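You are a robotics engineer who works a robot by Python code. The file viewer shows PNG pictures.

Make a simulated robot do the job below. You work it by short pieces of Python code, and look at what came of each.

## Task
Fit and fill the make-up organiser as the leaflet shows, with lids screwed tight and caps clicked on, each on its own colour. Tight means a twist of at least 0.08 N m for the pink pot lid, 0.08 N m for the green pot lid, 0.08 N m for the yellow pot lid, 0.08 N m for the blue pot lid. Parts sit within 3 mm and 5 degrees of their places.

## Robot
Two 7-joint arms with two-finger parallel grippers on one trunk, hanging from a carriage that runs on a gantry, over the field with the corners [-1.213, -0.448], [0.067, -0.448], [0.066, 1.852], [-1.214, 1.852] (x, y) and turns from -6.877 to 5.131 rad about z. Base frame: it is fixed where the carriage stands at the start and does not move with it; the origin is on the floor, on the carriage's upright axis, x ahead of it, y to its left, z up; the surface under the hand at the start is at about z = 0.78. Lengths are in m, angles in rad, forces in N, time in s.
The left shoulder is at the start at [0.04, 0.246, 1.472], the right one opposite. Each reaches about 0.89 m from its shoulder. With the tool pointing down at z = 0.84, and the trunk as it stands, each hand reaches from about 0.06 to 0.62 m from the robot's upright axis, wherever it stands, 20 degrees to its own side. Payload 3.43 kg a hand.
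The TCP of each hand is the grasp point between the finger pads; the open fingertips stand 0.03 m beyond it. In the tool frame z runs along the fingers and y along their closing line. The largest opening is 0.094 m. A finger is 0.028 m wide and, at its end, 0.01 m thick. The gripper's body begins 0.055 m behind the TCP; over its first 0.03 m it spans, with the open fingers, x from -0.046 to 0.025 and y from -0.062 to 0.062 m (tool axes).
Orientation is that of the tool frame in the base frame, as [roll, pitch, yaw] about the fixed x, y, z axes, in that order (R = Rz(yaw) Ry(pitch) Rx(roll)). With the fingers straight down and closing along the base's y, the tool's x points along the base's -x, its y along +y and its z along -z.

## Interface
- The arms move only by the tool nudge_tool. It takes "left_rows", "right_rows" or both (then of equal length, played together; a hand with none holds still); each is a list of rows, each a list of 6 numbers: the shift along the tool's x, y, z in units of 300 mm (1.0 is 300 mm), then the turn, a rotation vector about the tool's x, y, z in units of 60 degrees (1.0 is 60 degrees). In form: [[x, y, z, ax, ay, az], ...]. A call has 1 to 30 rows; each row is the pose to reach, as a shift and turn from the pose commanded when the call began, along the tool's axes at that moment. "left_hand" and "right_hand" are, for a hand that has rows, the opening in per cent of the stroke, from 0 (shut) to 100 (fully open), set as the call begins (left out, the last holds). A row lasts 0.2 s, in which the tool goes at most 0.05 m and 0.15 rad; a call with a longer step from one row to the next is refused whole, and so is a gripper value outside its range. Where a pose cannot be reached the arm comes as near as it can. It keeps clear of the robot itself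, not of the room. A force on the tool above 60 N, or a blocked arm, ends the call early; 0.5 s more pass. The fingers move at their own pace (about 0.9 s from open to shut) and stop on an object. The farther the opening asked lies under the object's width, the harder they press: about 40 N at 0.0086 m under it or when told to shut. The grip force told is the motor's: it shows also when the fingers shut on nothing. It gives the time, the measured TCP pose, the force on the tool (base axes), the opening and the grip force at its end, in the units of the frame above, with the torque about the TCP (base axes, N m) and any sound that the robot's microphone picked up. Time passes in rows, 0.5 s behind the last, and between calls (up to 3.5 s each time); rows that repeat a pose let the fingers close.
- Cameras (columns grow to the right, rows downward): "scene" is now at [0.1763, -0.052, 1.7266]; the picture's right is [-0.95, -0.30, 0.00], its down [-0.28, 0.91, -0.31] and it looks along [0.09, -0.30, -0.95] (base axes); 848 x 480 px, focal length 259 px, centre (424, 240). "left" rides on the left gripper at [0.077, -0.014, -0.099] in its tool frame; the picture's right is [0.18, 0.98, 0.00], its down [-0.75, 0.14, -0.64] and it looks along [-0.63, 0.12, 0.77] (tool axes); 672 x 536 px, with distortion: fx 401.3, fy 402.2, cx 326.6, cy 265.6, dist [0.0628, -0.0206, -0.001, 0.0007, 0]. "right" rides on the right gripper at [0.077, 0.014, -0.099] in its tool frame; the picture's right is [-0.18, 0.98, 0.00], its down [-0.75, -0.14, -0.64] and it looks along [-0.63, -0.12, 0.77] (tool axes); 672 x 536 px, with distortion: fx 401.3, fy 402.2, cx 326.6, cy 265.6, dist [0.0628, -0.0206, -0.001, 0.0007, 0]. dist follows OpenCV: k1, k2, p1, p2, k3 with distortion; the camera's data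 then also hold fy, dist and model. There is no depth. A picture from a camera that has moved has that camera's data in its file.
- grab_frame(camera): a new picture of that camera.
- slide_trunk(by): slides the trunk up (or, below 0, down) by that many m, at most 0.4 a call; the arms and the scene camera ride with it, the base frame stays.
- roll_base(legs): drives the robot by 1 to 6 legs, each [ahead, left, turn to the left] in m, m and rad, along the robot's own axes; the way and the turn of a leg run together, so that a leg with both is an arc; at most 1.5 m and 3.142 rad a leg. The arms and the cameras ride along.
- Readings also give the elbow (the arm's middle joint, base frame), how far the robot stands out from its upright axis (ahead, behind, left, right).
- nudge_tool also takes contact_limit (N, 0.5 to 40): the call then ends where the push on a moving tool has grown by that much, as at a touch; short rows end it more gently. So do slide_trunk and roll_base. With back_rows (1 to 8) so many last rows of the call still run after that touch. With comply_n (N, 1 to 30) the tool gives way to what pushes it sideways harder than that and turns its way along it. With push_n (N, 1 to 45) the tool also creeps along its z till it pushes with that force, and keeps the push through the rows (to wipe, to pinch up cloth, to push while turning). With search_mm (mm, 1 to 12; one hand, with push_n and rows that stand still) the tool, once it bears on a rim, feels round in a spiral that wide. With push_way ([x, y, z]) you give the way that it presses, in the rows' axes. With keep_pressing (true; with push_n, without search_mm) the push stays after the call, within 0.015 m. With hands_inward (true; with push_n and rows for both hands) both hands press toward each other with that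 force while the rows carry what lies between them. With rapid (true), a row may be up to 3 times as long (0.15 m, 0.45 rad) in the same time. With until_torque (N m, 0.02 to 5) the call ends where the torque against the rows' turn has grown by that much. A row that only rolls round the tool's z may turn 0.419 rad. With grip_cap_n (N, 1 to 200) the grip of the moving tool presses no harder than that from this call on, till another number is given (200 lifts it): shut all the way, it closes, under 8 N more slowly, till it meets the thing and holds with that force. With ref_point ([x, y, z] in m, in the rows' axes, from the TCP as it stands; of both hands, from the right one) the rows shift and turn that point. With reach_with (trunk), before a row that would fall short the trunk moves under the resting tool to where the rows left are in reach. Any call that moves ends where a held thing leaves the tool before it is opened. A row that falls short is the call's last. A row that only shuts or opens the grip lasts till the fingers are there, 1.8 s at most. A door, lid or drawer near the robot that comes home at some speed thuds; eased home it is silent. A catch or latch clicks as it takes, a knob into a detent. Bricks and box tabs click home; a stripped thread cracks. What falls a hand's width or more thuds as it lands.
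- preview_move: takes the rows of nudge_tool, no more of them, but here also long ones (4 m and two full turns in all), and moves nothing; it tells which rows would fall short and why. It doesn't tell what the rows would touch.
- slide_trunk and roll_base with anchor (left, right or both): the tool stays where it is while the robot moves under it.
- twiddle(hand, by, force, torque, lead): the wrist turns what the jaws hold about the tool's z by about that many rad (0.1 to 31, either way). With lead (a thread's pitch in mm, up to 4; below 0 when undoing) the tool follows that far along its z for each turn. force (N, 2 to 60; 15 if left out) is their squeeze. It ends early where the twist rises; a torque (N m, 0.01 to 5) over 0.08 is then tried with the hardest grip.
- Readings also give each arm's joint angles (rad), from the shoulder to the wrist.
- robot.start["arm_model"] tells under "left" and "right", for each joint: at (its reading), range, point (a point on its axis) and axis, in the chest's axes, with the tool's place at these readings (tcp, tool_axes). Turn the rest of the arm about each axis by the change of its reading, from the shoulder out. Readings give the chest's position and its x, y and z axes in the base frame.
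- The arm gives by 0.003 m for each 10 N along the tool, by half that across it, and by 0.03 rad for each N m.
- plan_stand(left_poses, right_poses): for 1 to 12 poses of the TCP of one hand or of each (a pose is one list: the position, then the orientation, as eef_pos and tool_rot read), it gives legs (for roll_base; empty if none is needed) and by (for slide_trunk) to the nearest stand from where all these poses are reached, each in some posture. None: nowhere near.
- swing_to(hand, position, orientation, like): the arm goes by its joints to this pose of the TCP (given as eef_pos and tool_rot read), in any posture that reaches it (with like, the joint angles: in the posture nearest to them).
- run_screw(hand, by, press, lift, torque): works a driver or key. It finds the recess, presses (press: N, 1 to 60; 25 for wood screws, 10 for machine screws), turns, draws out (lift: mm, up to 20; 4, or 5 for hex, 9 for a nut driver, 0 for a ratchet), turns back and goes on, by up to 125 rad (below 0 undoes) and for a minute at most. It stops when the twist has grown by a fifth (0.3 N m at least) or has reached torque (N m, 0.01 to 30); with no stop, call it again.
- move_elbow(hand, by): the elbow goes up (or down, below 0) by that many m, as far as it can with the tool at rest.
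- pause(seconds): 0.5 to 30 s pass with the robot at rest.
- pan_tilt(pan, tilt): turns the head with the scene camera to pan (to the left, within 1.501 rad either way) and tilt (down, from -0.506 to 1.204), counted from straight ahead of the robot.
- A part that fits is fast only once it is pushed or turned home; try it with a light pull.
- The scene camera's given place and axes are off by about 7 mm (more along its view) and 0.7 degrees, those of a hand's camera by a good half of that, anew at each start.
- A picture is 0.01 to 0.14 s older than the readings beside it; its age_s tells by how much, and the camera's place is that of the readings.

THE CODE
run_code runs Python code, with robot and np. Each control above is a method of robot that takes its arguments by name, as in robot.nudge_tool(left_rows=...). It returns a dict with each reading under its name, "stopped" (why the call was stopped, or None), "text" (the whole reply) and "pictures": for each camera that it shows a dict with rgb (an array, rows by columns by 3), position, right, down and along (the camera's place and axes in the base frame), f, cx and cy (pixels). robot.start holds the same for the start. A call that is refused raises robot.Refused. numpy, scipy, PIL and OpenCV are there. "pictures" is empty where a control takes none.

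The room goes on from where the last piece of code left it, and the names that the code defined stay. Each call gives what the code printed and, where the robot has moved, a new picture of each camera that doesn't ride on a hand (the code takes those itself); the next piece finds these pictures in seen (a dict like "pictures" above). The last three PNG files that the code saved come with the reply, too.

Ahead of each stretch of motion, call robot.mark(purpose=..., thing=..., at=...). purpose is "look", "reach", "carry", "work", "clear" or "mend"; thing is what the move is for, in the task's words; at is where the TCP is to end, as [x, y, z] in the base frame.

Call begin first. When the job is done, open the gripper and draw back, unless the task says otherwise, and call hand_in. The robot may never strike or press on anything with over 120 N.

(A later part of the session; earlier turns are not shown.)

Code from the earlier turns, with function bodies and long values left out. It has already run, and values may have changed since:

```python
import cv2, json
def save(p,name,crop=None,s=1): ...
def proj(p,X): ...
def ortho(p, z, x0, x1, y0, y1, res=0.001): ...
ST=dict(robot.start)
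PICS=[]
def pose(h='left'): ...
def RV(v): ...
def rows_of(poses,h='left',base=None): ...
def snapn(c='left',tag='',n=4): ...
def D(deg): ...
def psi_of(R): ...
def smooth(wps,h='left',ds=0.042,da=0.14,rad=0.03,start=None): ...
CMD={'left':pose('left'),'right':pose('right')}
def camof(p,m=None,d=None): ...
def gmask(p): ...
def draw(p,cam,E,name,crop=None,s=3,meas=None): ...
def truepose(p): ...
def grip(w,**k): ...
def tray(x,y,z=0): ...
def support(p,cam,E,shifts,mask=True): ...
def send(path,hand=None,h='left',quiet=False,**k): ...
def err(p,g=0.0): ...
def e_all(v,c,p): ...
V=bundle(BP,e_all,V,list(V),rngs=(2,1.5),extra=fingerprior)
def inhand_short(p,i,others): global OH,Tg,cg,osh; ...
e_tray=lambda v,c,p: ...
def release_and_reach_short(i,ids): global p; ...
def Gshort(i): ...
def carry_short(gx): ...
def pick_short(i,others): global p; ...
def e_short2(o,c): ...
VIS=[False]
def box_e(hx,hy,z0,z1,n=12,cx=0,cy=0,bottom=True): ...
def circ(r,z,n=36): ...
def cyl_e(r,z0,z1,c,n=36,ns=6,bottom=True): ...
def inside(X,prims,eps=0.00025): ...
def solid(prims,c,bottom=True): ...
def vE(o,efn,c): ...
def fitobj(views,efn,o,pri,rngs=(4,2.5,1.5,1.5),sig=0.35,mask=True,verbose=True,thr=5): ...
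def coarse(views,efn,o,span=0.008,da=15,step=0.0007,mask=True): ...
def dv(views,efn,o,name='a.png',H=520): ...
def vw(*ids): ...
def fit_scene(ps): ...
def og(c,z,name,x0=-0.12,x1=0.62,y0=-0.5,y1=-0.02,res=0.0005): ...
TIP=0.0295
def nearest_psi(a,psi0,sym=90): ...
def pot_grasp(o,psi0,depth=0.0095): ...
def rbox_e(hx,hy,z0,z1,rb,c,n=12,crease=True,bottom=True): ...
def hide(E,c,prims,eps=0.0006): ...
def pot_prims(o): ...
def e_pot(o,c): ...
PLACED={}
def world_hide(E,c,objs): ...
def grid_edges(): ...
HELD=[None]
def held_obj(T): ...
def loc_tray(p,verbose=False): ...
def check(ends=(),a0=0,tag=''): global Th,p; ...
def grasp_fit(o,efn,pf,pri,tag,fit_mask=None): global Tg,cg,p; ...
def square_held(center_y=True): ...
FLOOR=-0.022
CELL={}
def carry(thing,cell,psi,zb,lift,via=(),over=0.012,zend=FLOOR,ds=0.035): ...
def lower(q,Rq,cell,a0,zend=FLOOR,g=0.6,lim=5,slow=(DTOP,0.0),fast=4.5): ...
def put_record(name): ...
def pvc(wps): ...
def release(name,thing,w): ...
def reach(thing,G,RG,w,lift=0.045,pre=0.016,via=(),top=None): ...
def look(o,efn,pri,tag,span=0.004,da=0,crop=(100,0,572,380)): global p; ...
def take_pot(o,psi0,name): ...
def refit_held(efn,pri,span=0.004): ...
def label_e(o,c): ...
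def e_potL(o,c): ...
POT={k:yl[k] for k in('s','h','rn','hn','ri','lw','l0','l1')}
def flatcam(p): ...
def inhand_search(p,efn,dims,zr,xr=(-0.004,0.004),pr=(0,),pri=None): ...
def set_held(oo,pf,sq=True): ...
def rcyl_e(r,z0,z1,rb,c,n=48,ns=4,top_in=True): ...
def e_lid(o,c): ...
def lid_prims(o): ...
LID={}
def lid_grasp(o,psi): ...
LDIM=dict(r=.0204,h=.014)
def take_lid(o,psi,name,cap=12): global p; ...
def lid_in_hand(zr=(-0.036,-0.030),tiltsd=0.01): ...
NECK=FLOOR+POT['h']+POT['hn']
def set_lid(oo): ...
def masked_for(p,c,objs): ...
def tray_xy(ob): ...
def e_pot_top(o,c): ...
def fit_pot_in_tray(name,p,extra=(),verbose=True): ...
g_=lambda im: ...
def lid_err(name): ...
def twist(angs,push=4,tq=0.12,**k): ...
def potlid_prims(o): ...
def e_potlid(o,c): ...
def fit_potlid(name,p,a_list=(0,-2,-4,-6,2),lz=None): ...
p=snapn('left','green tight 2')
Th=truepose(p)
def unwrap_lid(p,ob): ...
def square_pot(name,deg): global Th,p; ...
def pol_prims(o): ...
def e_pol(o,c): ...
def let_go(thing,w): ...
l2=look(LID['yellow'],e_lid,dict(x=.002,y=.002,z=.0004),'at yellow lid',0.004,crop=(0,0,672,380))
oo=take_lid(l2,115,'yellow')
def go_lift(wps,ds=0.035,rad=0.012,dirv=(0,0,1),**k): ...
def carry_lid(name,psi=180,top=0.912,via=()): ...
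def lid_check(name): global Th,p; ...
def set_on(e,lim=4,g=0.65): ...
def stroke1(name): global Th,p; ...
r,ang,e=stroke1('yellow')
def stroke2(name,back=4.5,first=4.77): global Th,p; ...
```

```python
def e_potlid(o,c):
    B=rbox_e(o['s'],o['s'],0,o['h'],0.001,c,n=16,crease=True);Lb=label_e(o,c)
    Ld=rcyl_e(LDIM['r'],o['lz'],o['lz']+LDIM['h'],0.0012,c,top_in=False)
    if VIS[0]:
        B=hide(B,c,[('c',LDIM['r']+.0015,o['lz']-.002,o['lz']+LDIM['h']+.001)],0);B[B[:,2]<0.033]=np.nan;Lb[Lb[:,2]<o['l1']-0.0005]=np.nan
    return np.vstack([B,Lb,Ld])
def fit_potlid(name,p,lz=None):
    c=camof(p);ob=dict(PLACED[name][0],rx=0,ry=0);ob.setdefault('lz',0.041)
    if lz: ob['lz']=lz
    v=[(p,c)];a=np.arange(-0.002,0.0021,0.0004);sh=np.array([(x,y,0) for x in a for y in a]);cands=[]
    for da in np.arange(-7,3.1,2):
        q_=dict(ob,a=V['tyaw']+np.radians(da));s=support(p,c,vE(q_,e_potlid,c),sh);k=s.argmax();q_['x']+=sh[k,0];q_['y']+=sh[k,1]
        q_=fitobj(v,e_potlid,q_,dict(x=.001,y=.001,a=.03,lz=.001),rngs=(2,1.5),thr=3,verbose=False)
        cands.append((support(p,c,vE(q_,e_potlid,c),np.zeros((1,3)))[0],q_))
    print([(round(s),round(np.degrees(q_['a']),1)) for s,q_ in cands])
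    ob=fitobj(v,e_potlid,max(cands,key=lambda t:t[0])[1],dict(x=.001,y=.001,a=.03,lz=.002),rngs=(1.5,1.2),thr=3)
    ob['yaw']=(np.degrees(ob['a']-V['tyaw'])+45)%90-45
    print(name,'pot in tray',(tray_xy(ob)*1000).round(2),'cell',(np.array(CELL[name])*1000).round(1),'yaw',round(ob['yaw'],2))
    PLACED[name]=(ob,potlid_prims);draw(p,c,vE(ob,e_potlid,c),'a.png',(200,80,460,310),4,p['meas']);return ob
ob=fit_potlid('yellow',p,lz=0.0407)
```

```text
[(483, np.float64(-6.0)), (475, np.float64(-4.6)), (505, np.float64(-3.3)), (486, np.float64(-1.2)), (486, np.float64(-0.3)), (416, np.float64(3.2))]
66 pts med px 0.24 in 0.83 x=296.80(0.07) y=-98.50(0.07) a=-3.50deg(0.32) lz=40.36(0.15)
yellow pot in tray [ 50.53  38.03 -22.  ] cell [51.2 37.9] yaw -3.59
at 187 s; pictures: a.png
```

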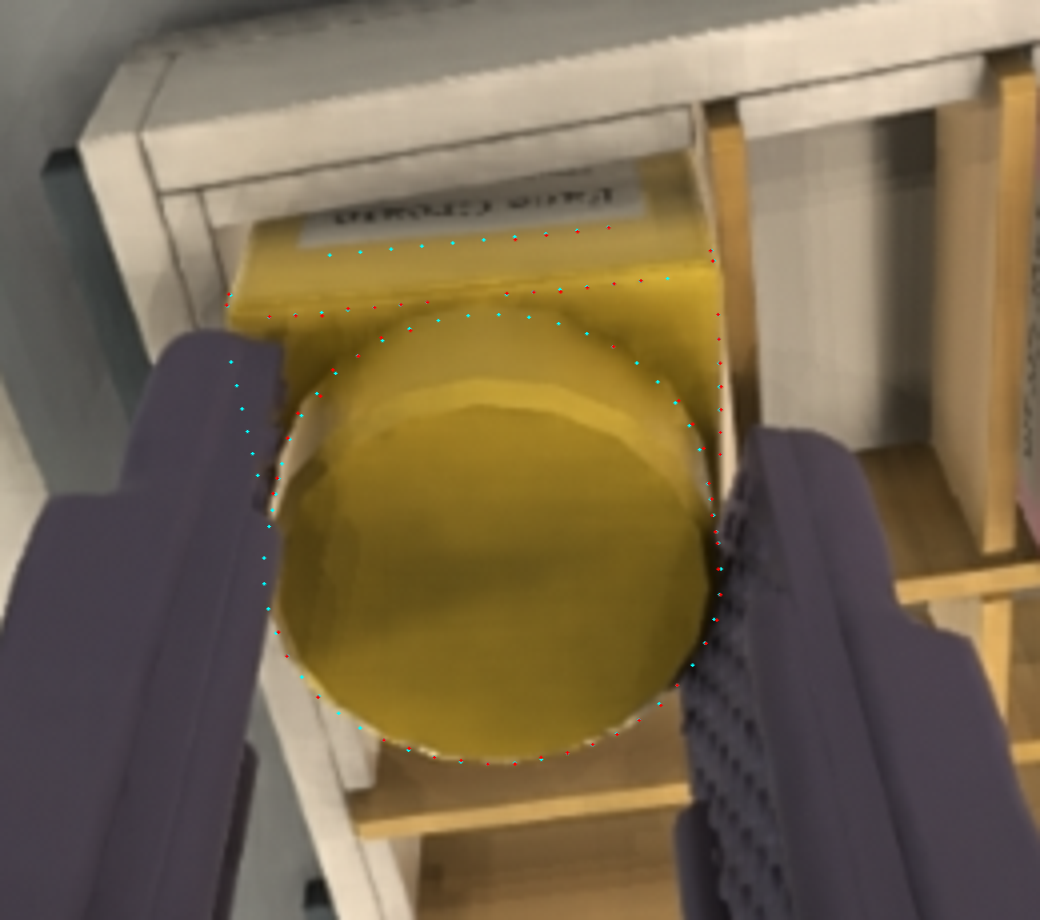

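```python
ob=square_pot('yellow',4.2)
def oview(p,name,z,half=0.04,res=0.0001):
    c=camof(p);t_=tray(*CELL[name]);im=ortho(c,z,t_[0]-half,t_[0]+half,t_[1]-half,t_[1]+half,res).copy()
    s=int(POT['s']/res);m=int(half/res);cv2.rectangle(im,(m-s,m-s),(m+s,m+s),(255,0,0),1);return im
save(np.hstack([oview(PICS[-2],'yellow',V['tz']+FLOOR+0.040),oview(p,'yellow',V['tz']+FLOOR+0.040)]),'b.png')
```

```text
true [ 0.2985 -0.0989  0.869 ] psi -15.91 | true-cmd mm [-0.36 -0.09 -0.35] mrad [-5.1  5.5 -3.5]
[(486, np.float64(-5.9)), (517, np.float64(-4.3)), (509, np.float64(-2.9)), (539, np.float64(0.0)), (509, np.float64(0.4)), (542, np.float64(1.7))]
78 pts med px 0.25 in 0.85 x=297.61(0.08) y=-98.58(0.06) a=0.55deg(0.36) lz=40.82(0.15)
yellow pot in tray [ 51.35  37.95 -22.  ] cell [51.2 37.9] yaw 0.46
at 188 s; pictures: scene, a.png, b.png
```

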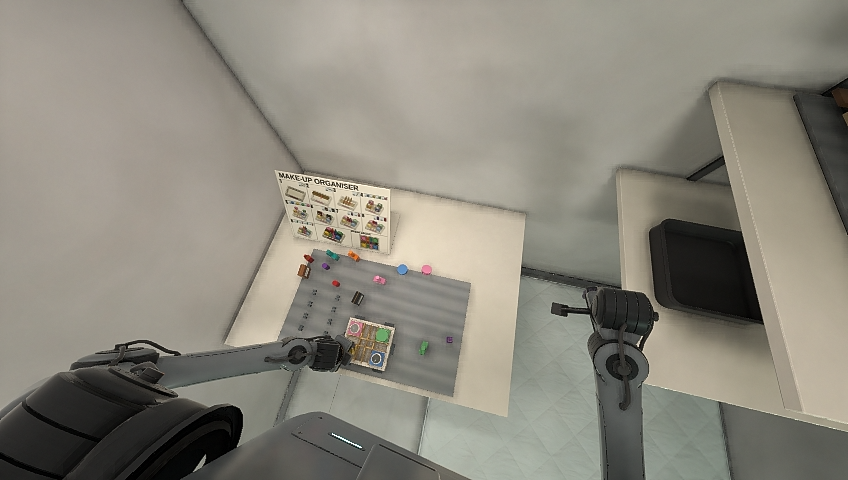

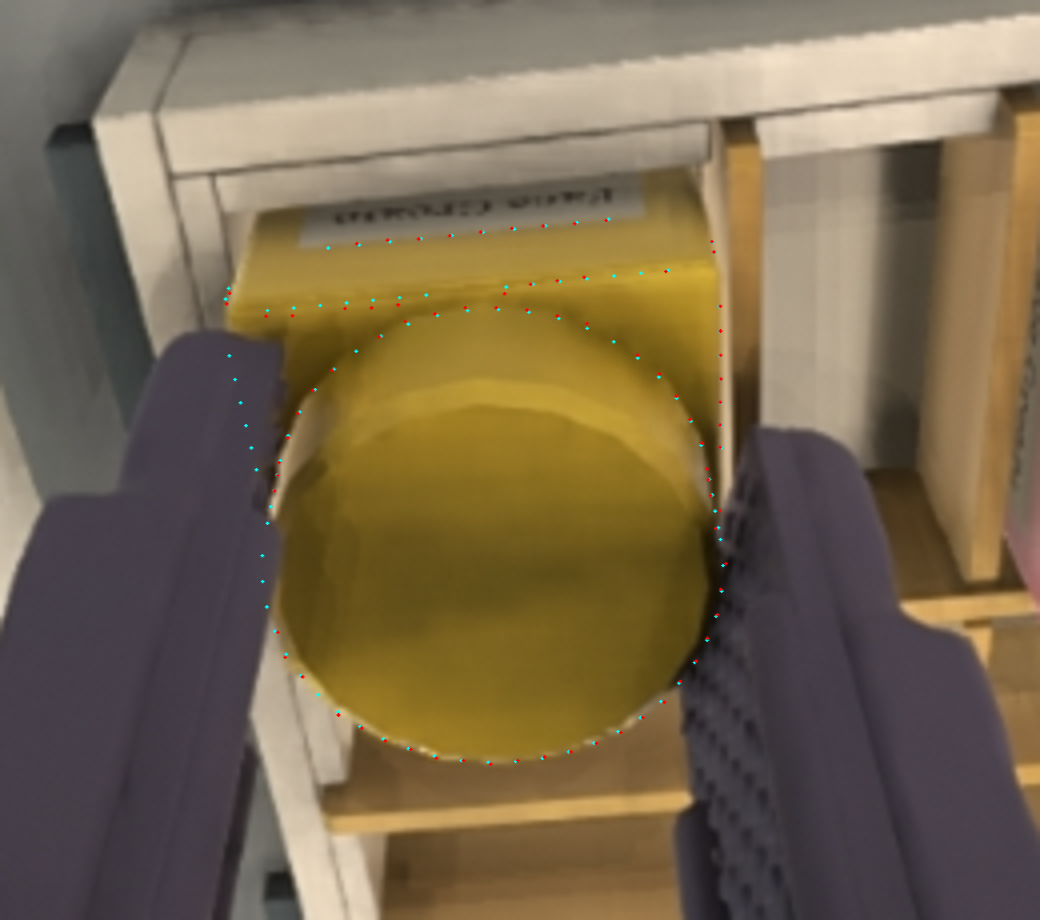

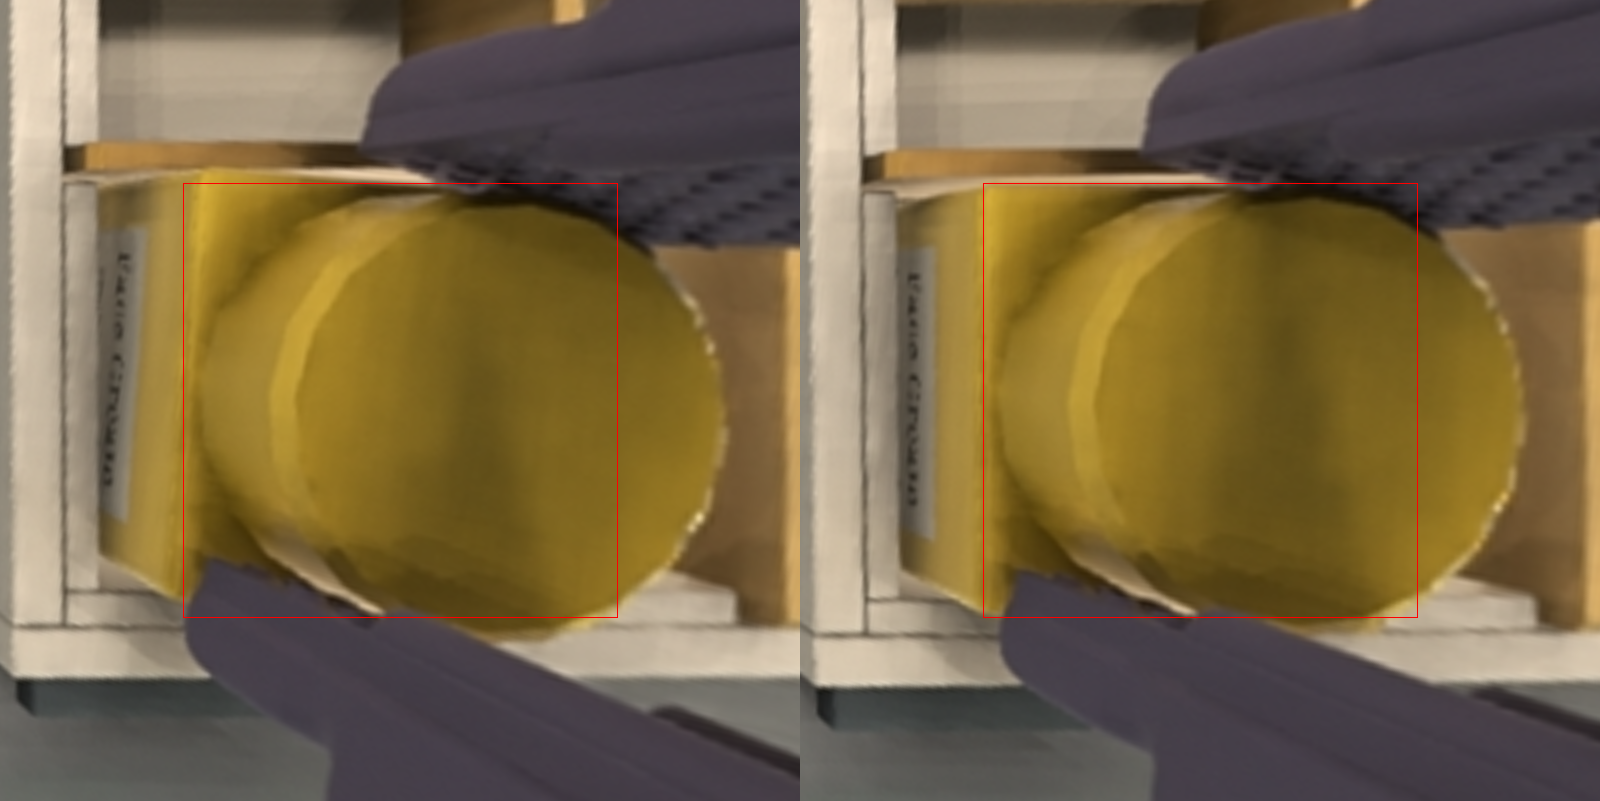

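```python
let_go('yellow pot lid',0.054)
LID['blue'].update(LDIM);G,RG=lid_grasp(LID['blue'],90)
c,Rc=CMD['left'];pvc([(np.r_[c[:2],.912],Rc),(np.r_[G[:2],.912],RG),(G,RG)])
reach('blue pot lid',G,RG,None,pre=0.02,top=0.914)
l2=look(LID['blue'],e_lid,dict(x=.002,y=.002,z=.0004),'at blue lid',0.004);save(p,'b.png',(0,0,672,380),2);pBl=p
```

```text
every row is in reach
t 192.7 p [ 0.1916 -0.4275  0.8408] psi 90.24 F [-0.2, 0.8, 0.7] M [-0.02, 0.02, -0.01] w 0.0532 gf 0.0 q [0.225, 0.112, -0.321, 0.897, -0.361, -1.047, 0.747]
   meas-cmd mm [0.29 1.3  0.75] mrad [-1.   5.6  4.2] chest z 1.5503
true [ 0.192  -0.4283  0.8408] psi 90.24 | true-cmd mm [0.73 0.5  0.71] mrad [-0.3  4.4  4.1]
56 pts med px 0.22 in 0.88 x=192.32(0.06) y=-428.02(0.15) z=786.82(0.24)
at 193 s; pictures: scene, a.png, b.png
```

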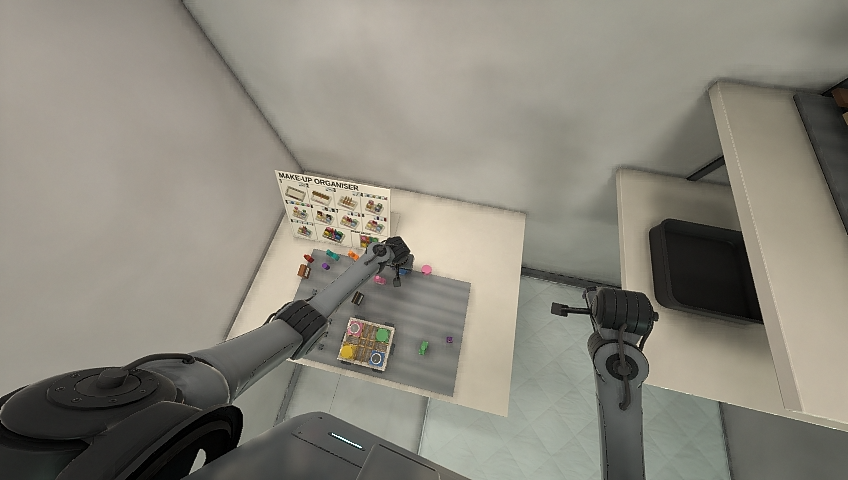

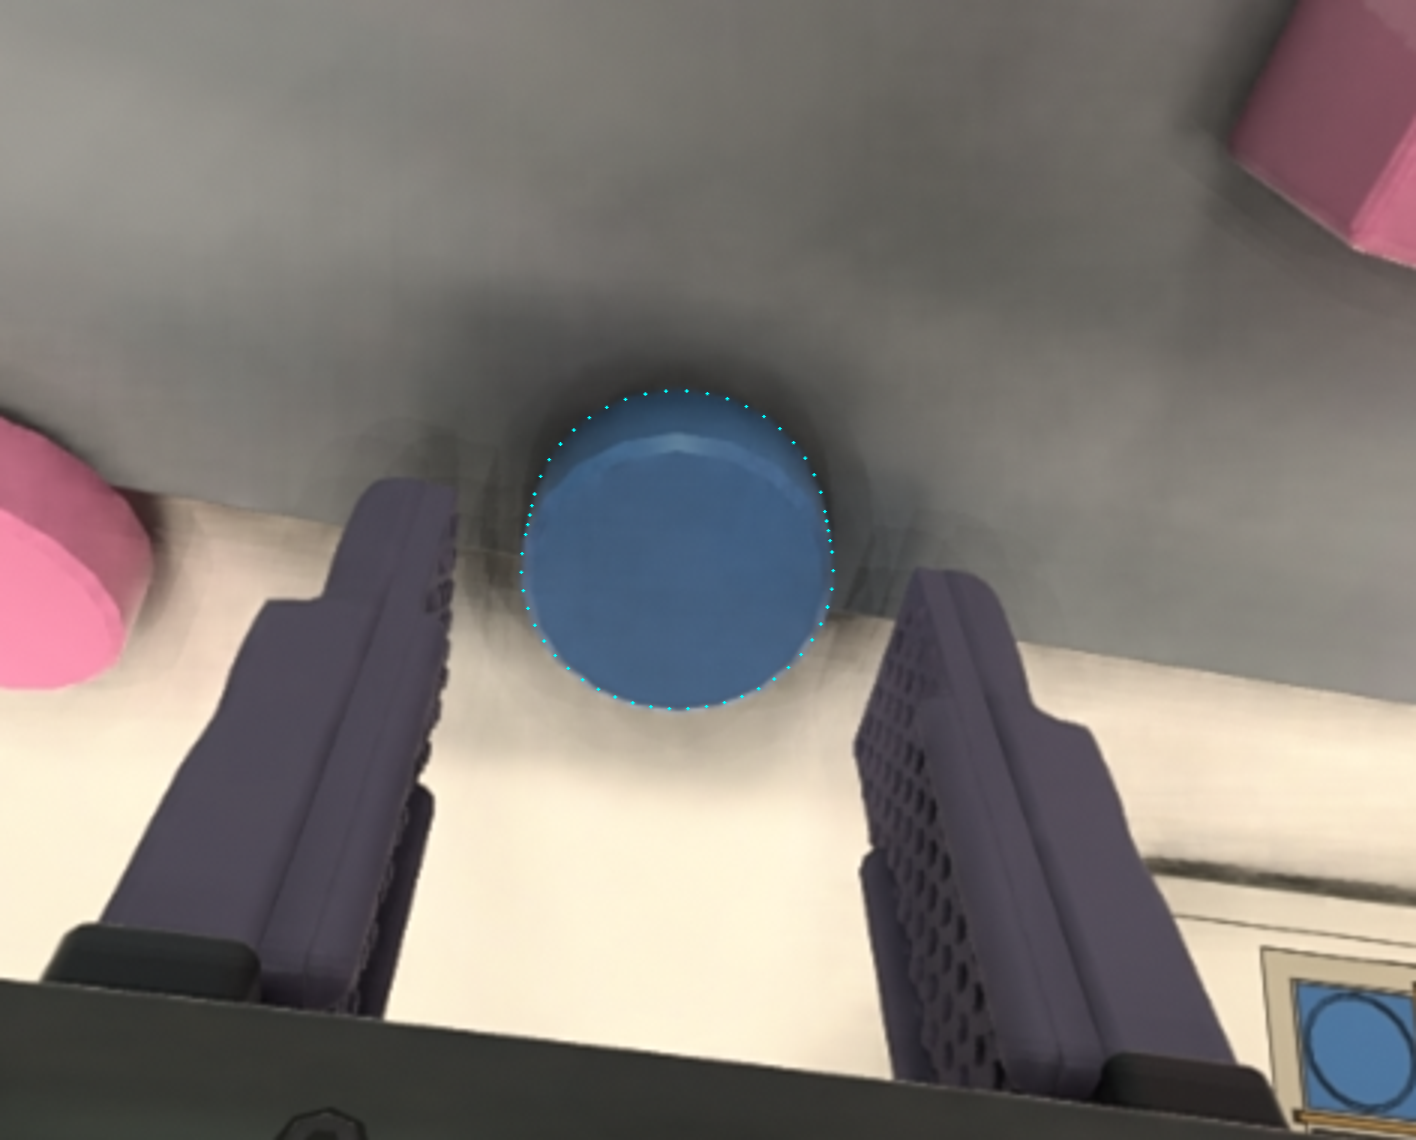

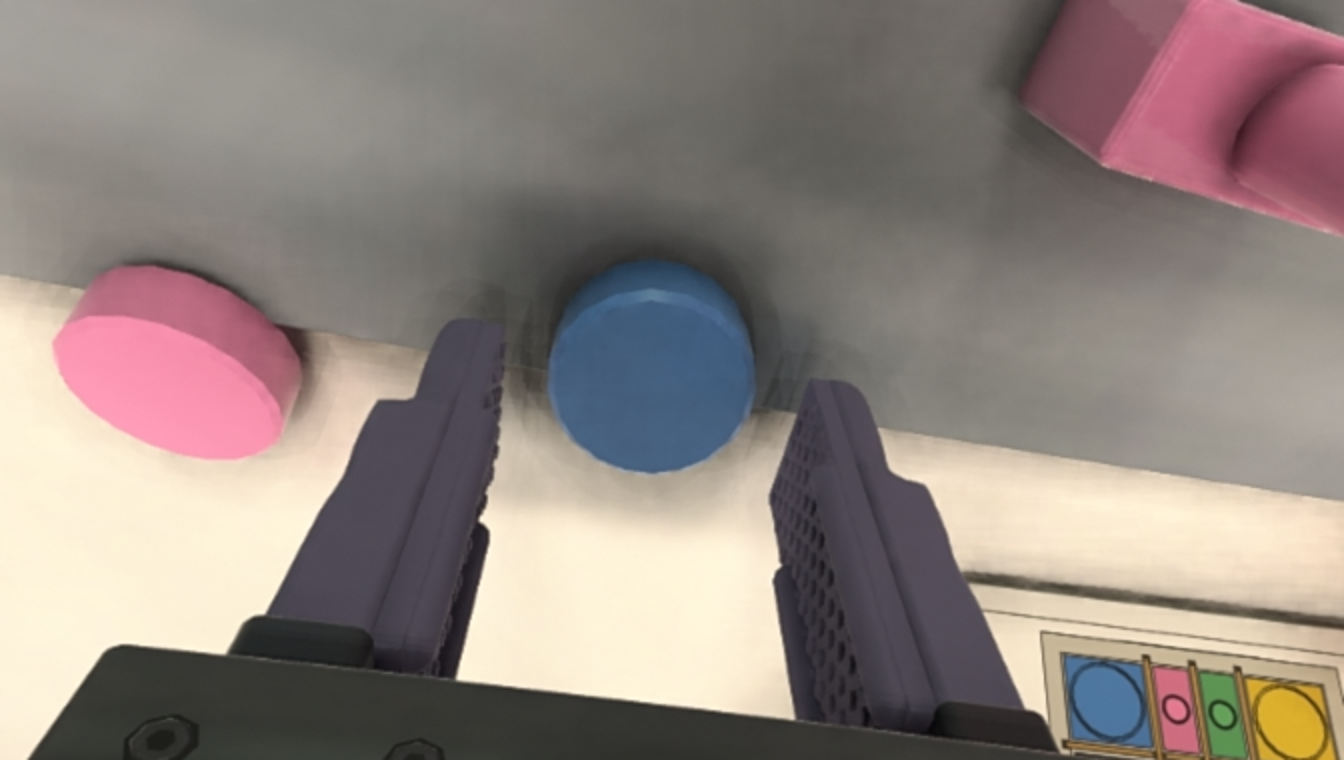

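```python
oo=take_lid(l2,90,'blue');set_lid(oo)
carry_lid('blue',178,0.914);e=lid_check('blue');print(tray_xy(PLACED['blue'][0])*1000)
```

```text
t 195.2 p [ 0.1926 -0.4287  0.8197] psi 90.24 F [0.1, 0.4, -0.2] M [0.03, 0.02, -0.04] w 0.0401 gf 7.6 q [0.274, 0.093, -0.346, 0.759, -0.319, -0.962, 0.716]
   meas-cmd mm [ 0.91 -0.23  0.41] mrad [-3.1  6.7  5.2] chest z 1.5503
41 pts med px 0.23 in 0.90 x=0.11(0.22) y=0.06(0.09) z=-33.18(0.33) ry=3.07(9.12)
every row is in reach
t 199.3 p [ 0.1943 -0.0984  0.8907] psi 178.19 F [-0.4, 0.1, 0.8] M [0.01, -0.02, -0.03] w 0.0401 gf 7.6 q [-0.745, 0.112, -0.407, 1.792, 0.379, -1.023, 1.719]
   meas-cmd mm [-0.74 -0.04  0.45] mrad [-4.5  4.2  3.3] chest z 1.5517
38 pts med px 0.24 in 0.79 x=-0.06(0.22) y=-0.01(0.10) z=-33.60(0.34) ry=4.08(9.07)
true [ 0.1947 -0.0992  0.8907] psi 178.21 | true-cmd mm [-0.3  -0.82  0.4 ] mrad [-4.7  3.8  3.6]
25 pts med px 0.17 in 0.80 x=195.10(0.11) y=-98.85(0.13) a=0.43deg(0.66)
blue pot in tray [-51.17  37.83 -22.  ] yaw 0.35
neck - lid mm [ 0.26  0.91 -9.98] tool z [-0.0038 -0.0047 -1.    ]
[-51.3317  38.2692 -22.    ]
at 199 s; pictures: scene, b.png, a.png
```

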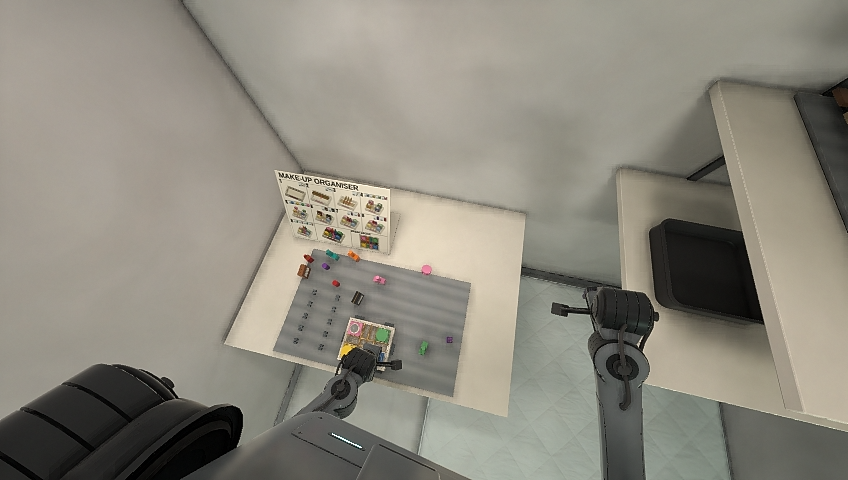

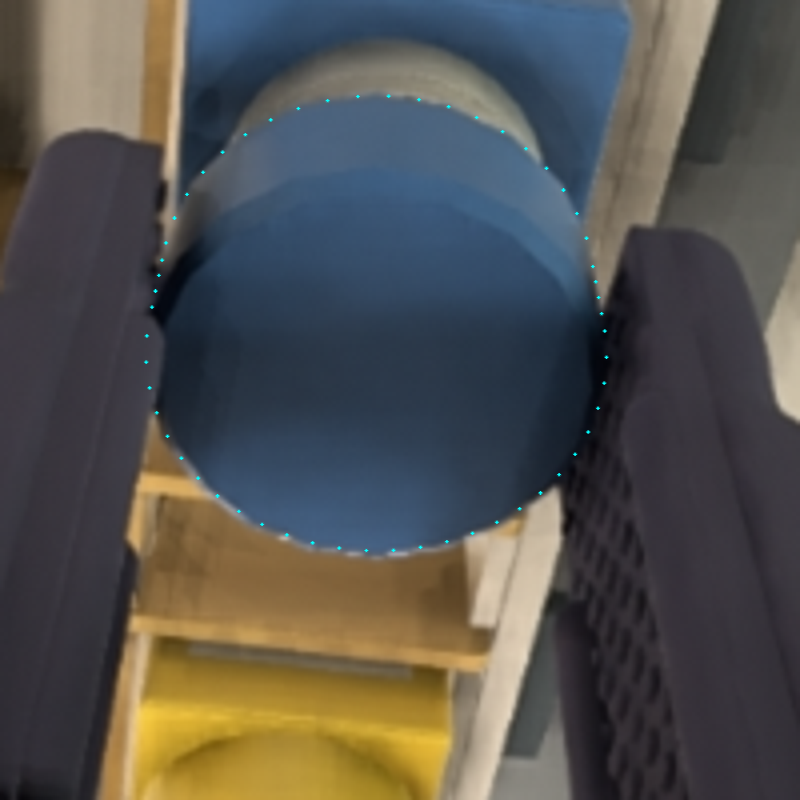

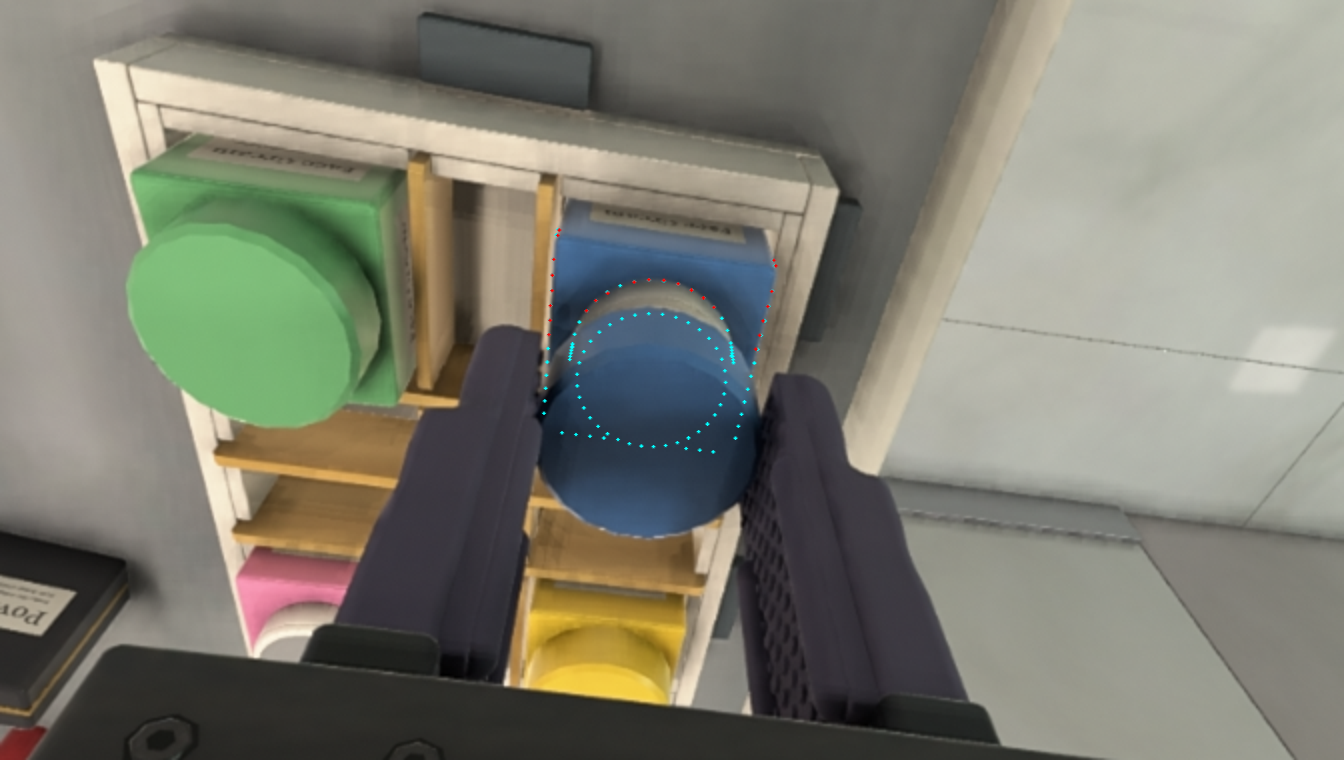

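```python
set_on(e);r,ang,e=stroke1('blue')
assert not r.get('stopped') and e[2]>0.009
r,ang,ob=stroke2('blue')
save(oview(p,'blue',V['tz']+FLOOR+0.040),'b.png')
```

```text
t 201.8 p [ 0.1946 -0.0973  0.8719] psi 178.08 F [0.1, 0.2, 0.3] M [0.05, 0.0, 0.0] w 0.0401 gf 7.5 q [-0.723, 0.087, -0.386, 1.723, 0.346, -0.983, 1.728]
   >> ["stopped in row 10 (left hand): the force on the tool changed by as much as was asked; the commanded pose now lies on the row's line, as far along as the tool got"]
   meas-cmd mm [-0.61  0.47 -0.06] mrad [-6.4  4.7  1.3] chest z 1.5517
true [ 0.1939 -0.0983  0.8725] psi 178.08 | true-cmd mm [-1.28 -0.52  0.59] mrad [-6.   5.5  1.5]
neck - lid mm [ 1.07 -0.01  8.12] tool z [-0.004  -0.0041 -1.    ]
t 205.2 p [ 0.1953 -0.0979  0.8693] psi -95.51 F [-0.1, 0.2, 3.9] M [0.03, 0.08, 0.01] w 0.0401 gf 7.2 q [0.442, 0.642, -1.895, 1.71, -0.403, -0.942, -0.935]
   turned 4.77 rad, dz -2.60 mm ["left joints allow a turn about the tool's z of: [2.793, -5.061]"]
true [ 0.1954 -0.0987  0.8699] psi -95.32 | true-cmd mm [ 0.22 -0.98  0.56] mrad [-5.3 -0.9 -0.3]
neck - lid mm [-0.57  0.38 10.81] tool z [ 0.0024 -0.0035 -1.    ]
t 209.5 p [ 0.1953 -0.0977  0.8686] psi 162.83 F [1.0, 0.0, -0.9] M [-0.01, 0.0, 0.02] w 0.0504 gf 0.1 q [-0.705, 0.112, -0.407, 1.709, 0.328, -0.99, 1.511]
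   turned -4.50 rad, dz -1.10 mm ["left joints allow a turn about the tool's z of: [6.283, -0.698]"]
true [ 0.1936 -0.0976  0.8689] psi 162.81 | true-cmd mm [-1.58  0.12 -0.37] mrad [-1.2  2.5  4.9]
[(686, np.float64(-6.3)), (690, np.float64(-5.4)), (690, np.float64(-3.1)), (685, np.float64(-1.8)), (694, np.float64(-1.4)), (652, np.float64(1.2))]
88 pts med px 0.32 in 0.77 x=195.85(0.08) y=-99.16(0.05) a=-2.02deg(0.37) lz=41.84(0.16)
blue pot in tray [-50.41  37.52 -22.  ] cell [-50.9  37.9] yaw -2.1
t 211.3 p [ 0.1944 -0.0988  0.8724] psi 162.83 F [-0.1, 0.1, -0.2] M [0.03, 0.03, -0.02] w 0.0403 gf 8.6 q [-0.707, 0.115, -0.408, 1.721, 0.333, -1.0, 1.508]
   meas-cmd mm [-1.85 -0.36  0.71] mrad [0.2 2.9 5.3] chest z 1.5521
t 217.3 p [ 0.1957 -0.0979  0.8706] psi -22.23 F [1.1, 0.5, 0.5] M [0.02, 0.03, -0.03] w 0.0402 gf 7.7 q [0.031, 0.7, -1.391, 1.716, -0.278, -1.009, -0.157]
   >> ['stopped in row 22 (left hand): the torque grew by the amount asked; the commanded pose is now the measured one']
   turned 3.23 rad, dz -1.80 mm ["left joints allow a turn about the tool's z of: [4.014, -3.665]"]
true [ 0.1972 -0.0992  0.8701] psi -22.27 | true-cmd mm [ 0.91 -0.71 -0.53] mrad [-3.6  4.3  0.1]
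[(489, np.float64(-6.3)), (497, np.float64(-5.0)), (500, np.float64(-2.6)), (498, np.float64(-2.3)), (479, np.float64(-0.7)), (452, np.float64(1.7))]
66 pts med px 0.23 in 0.89 x=196.58(0.07) y=-98.87(0.07) a=-2.46deg(0.34) lz=40.59(0.15)
blue pot in tray [-49.69  37.82 -22.  ] cell [-50.9  37.9] yaw -2.54
total turn 7.9955127563781865
at 217 s; pictures: scene, a.png, b.png
```

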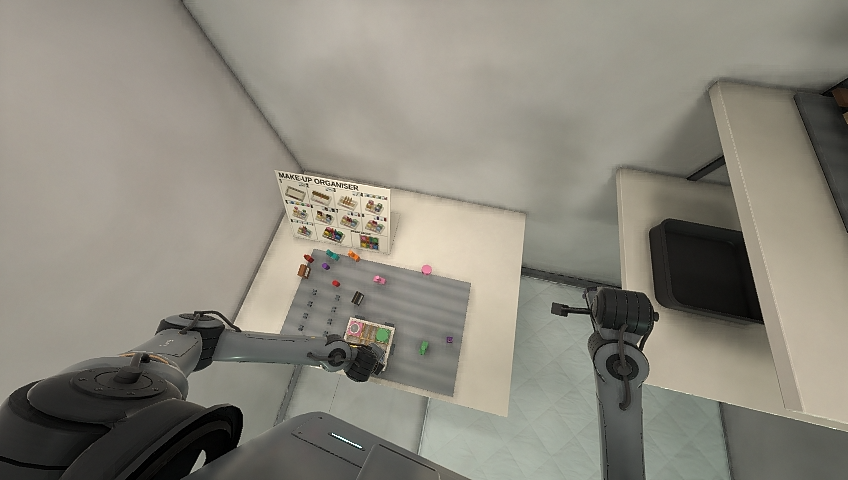

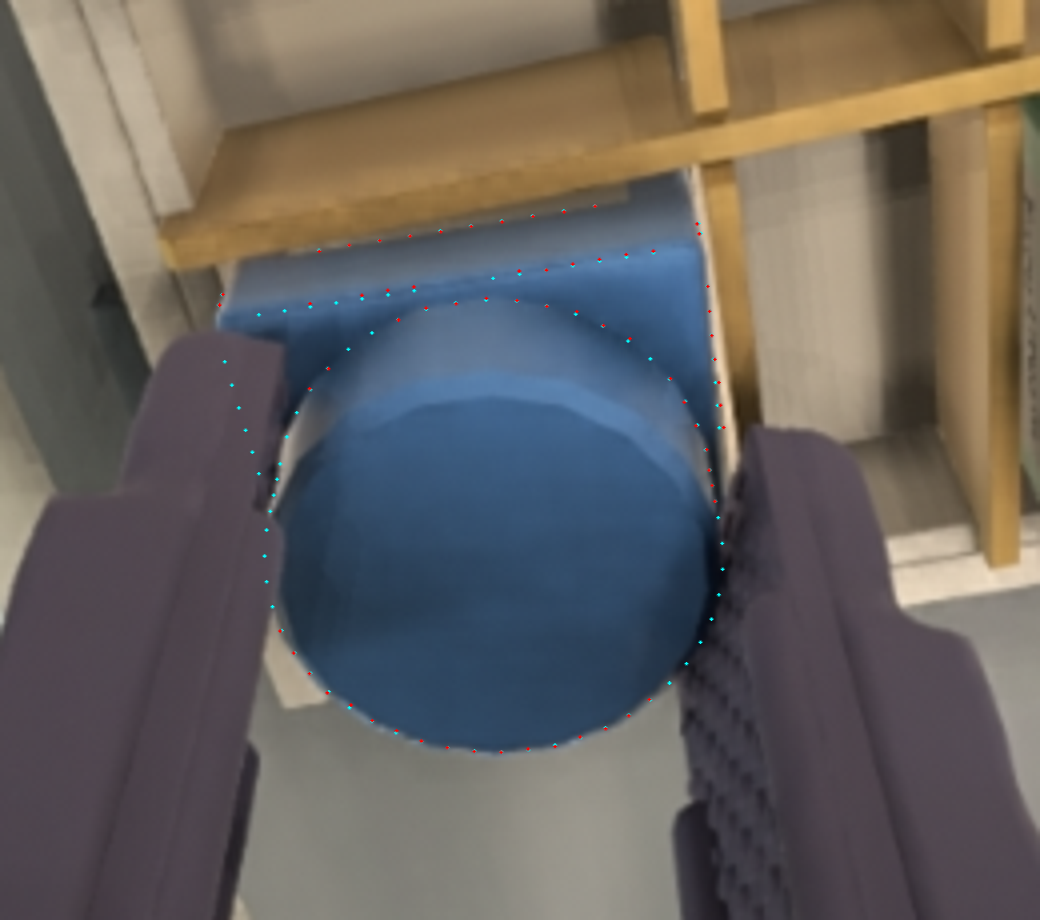

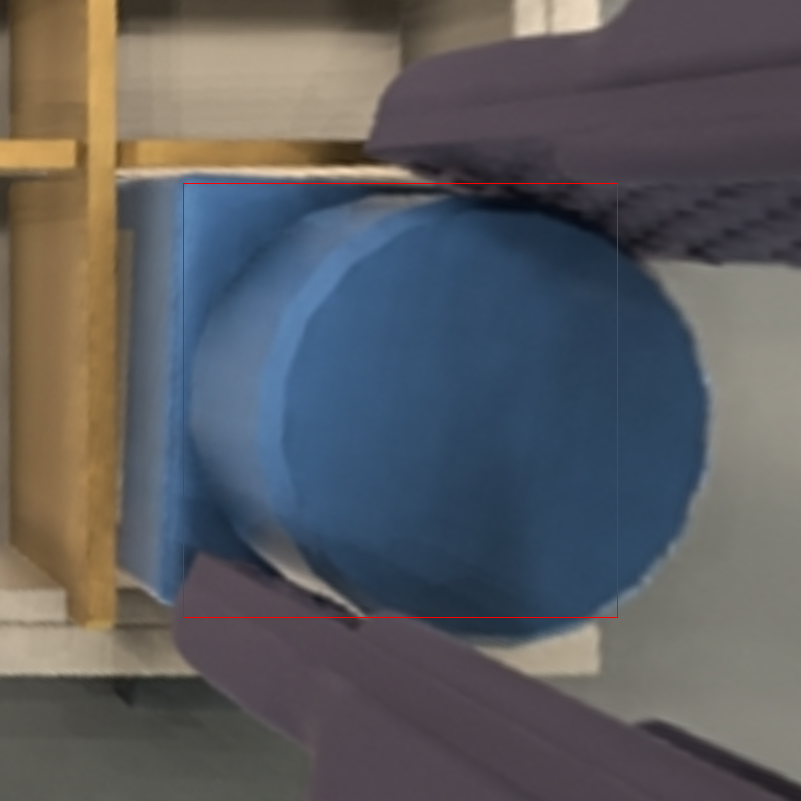

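```python
import inspect
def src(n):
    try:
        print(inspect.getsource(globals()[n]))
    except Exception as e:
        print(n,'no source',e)
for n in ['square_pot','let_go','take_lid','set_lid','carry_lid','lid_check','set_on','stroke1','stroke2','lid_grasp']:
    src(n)
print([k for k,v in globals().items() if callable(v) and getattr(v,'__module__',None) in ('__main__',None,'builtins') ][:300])
```

```text
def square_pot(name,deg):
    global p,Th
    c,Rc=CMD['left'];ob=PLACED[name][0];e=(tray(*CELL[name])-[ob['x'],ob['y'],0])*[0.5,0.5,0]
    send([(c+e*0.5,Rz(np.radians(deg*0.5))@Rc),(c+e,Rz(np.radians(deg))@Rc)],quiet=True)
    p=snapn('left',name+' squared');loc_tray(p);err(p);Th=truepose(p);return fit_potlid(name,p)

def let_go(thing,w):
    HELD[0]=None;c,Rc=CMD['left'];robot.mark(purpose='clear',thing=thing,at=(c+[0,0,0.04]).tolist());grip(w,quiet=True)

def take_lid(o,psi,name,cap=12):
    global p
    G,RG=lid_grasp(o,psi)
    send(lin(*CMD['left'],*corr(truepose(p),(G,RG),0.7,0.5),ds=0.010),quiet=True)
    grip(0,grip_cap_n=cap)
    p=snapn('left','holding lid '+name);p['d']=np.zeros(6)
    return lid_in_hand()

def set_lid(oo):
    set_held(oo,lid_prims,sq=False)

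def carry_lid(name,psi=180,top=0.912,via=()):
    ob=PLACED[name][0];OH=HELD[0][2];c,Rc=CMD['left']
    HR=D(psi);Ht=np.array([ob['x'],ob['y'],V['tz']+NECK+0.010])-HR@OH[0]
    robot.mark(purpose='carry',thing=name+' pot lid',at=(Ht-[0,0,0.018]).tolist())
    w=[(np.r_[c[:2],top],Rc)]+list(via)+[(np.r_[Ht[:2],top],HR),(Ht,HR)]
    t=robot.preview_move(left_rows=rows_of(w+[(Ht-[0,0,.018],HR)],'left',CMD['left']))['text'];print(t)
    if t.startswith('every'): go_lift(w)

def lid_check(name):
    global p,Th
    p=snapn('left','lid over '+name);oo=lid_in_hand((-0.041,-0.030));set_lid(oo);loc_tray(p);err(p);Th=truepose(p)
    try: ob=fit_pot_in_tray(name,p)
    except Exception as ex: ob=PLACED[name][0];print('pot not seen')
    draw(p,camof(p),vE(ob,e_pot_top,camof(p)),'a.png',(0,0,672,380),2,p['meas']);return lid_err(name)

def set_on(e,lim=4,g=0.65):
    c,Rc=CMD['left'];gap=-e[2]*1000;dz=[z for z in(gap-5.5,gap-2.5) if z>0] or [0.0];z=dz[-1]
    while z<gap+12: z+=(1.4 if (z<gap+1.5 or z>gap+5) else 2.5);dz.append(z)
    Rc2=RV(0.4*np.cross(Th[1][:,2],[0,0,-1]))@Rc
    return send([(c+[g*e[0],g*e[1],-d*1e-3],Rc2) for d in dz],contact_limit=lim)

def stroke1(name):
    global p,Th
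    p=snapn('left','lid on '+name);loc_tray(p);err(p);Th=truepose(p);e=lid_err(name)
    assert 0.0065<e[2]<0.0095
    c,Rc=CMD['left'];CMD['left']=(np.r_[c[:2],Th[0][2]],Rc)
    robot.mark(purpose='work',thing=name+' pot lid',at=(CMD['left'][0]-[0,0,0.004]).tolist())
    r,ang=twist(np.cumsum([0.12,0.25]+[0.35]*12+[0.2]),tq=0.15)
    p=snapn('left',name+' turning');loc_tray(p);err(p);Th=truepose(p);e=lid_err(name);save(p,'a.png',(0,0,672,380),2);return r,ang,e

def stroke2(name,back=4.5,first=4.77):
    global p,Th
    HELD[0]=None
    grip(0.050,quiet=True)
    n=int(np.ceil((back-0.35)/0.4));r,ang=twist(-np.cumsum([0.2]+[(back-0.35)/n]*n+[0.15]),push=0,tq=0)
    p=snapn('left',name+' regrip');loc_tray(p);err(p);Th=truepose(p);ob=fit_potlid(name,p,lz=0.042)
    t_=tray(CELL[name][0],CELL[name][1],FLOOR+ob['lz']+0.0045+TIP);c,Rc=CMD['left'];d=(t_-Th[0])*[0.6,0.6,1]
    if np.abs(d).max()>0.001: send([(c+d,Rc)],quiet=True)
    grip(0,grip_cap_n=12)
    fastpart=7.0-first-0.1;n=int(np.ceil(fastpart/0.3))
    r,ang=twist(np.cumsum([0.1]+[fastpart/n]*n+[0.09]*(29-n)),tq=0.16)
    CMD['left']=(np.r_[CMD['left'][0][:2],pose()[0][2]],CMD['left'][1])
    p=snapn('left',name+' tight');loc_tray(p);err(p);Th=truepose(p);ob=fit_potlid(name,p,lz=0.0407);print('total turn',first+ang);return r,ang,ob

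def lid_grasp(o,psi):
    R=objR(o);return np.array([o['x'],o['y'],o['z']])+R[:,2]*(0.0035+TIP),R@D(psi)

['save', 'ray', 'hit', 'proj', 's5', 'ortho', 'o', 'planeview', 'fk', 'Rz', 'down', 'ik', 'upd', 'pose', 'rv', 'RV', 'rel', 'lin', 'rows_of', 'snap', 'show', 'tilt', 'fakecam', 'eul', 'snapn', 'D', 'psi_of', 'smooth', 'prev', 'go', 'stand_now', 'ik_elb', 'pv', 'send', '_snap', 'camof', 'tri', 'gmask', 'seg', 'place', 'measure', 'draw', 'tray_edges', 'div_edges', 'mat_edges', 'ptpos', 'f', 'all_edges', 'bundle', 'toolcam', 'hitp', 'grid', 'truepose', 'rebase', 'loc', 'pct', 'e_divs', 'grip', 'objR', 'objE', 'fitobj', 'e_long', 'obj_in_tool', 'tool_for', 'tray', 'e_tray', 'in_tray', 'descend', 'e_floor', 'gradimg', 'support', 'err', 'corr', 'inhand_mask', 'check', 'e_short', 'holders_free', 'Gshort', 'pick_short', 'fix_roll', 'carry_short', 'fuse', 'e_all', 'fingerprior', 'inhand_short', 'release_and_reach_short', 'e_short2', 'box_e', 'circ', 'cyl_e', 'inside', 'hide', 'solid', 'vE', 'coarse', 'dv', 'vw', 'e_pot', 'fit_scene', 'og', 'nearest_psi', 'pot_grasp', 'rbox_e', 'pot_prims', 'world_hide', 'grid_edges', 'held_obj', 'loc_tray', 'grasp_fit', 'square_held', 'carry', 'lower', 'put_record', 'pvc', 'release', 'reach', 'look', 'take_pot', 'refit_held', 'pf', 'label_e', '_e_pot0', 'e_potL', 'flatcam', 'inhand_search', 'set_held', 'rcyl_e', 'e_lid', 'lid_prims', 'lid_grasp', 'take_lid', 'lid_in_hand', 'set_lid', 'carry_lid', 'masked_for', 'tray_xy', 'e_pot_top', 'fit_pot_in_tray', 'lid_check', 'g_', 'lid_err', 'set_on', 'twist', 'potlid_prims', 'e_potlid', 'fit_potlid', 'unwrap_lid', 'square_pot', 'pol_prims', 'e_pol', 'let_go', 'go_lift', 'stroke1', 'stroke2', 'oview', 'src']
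at 217 s; pictures: none, as the robot has not moved
```

```python
robot.mark(purpose='work',thing='blue pot',at=CMD['left'][0].tolist())
ob=square_pot('blue',2.7)
```

```text
true [ 0.1965 -0.0999  0.8702] psi -19.65 | true-cmd mm [ 0.82 -1.53 -0.4 ] mrad [-2.6  3.7 -1.3]
[(468, np.float64(-5.9)), (465, np.float64(-4.7)), (485, np.float64(-2.8)), (492, np.float64(0.1)), (493, np.float64(0.4)), (493, np.float64(0.7))]
66 pts med px 0.21 in 0.92 x=195.82(0.07) y=-99.62(0.07) a=0.30deg(0.34) lz=40.63(0.15)
blue pot in tray [-50.44  37.07 -22.  ] cell [-50.9  37.9] yaw 0.21
at 218 s; pictures: scene, a.png
```

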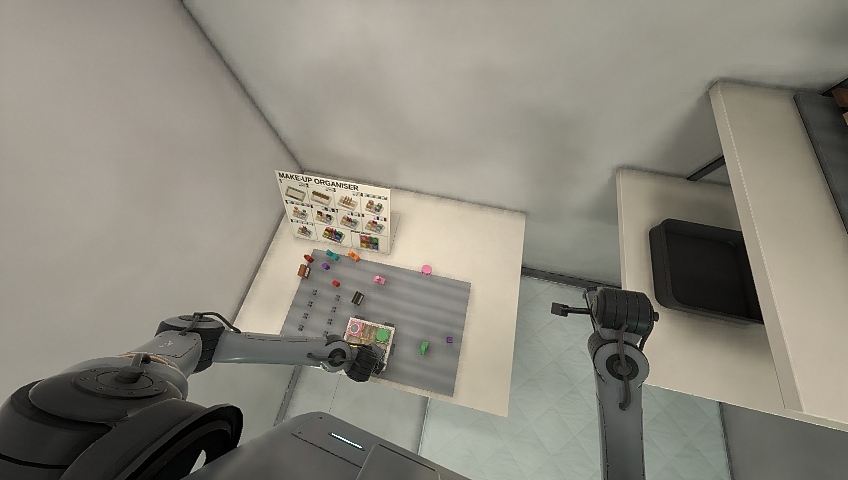

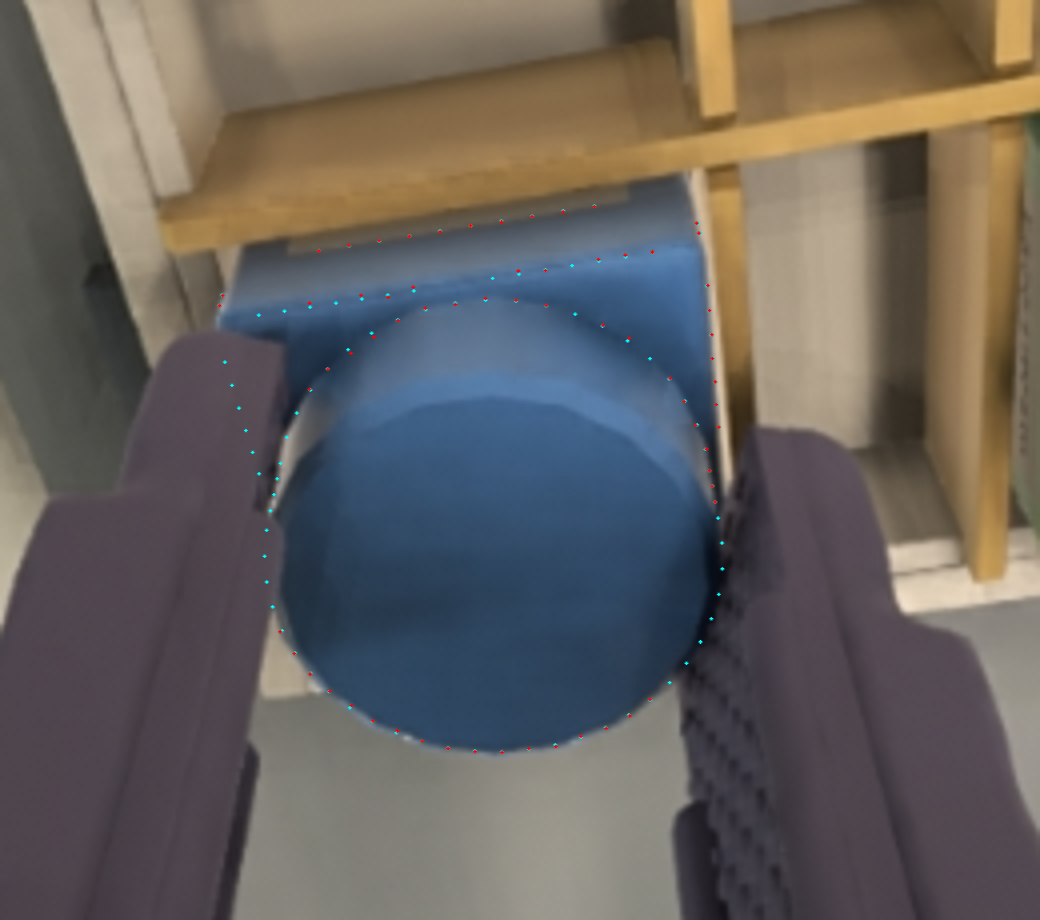

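```python
o=dict(LID['pink']);o.update(LDIM)
ids=[]
for i,q in enumerate(PICS):
    if q['rgb'].shape[1]!=672 or 'tcp' not in q: continue
    try: c=camof(q)
    except Exception as e: continue
    X=np.array([[o['x'],o['y'],o['z']+.007]]);d=X[0]-c['position']
    if d@c['along']>0.55*np.linalg.norm(d):
        uv=proj(c,X)[0]
        if 20<uv[0]<650 and 10<uv[1]<500 and not gmask(q)[int(uv[1]),int(uv[0])]: ids.append((i,round(float(np.linalg.norm(d)),3),uv.round().tolist()))
print(ids)
print(CMD['left'][0],psi_of(CMD['left'][1]),ST['left_joint angles'],ST['chest position'])
```

```text
[(6, 0.441, [435.0, 148.0]), (7, 0.512, [421.0, 120.0]), (8, 0.497, [53.0, 231.0]), (53, 0.223, [592.0, 123.0]), (54, 0.206, [615.0, 150.0]), (75, 0.195, [88.0, 182.0]), (76, 0.18, [59.0, 208.0])]
[ 0.1956 -0.0984  0.8706] -19.578173164201736 [0.017, 0.696, -1.372, 1.716, -0.274, -1.012, -0.127] [0.0571, 0.0257, 1.5521]
at 218 s; pictures: none, as the robot has not moved
```

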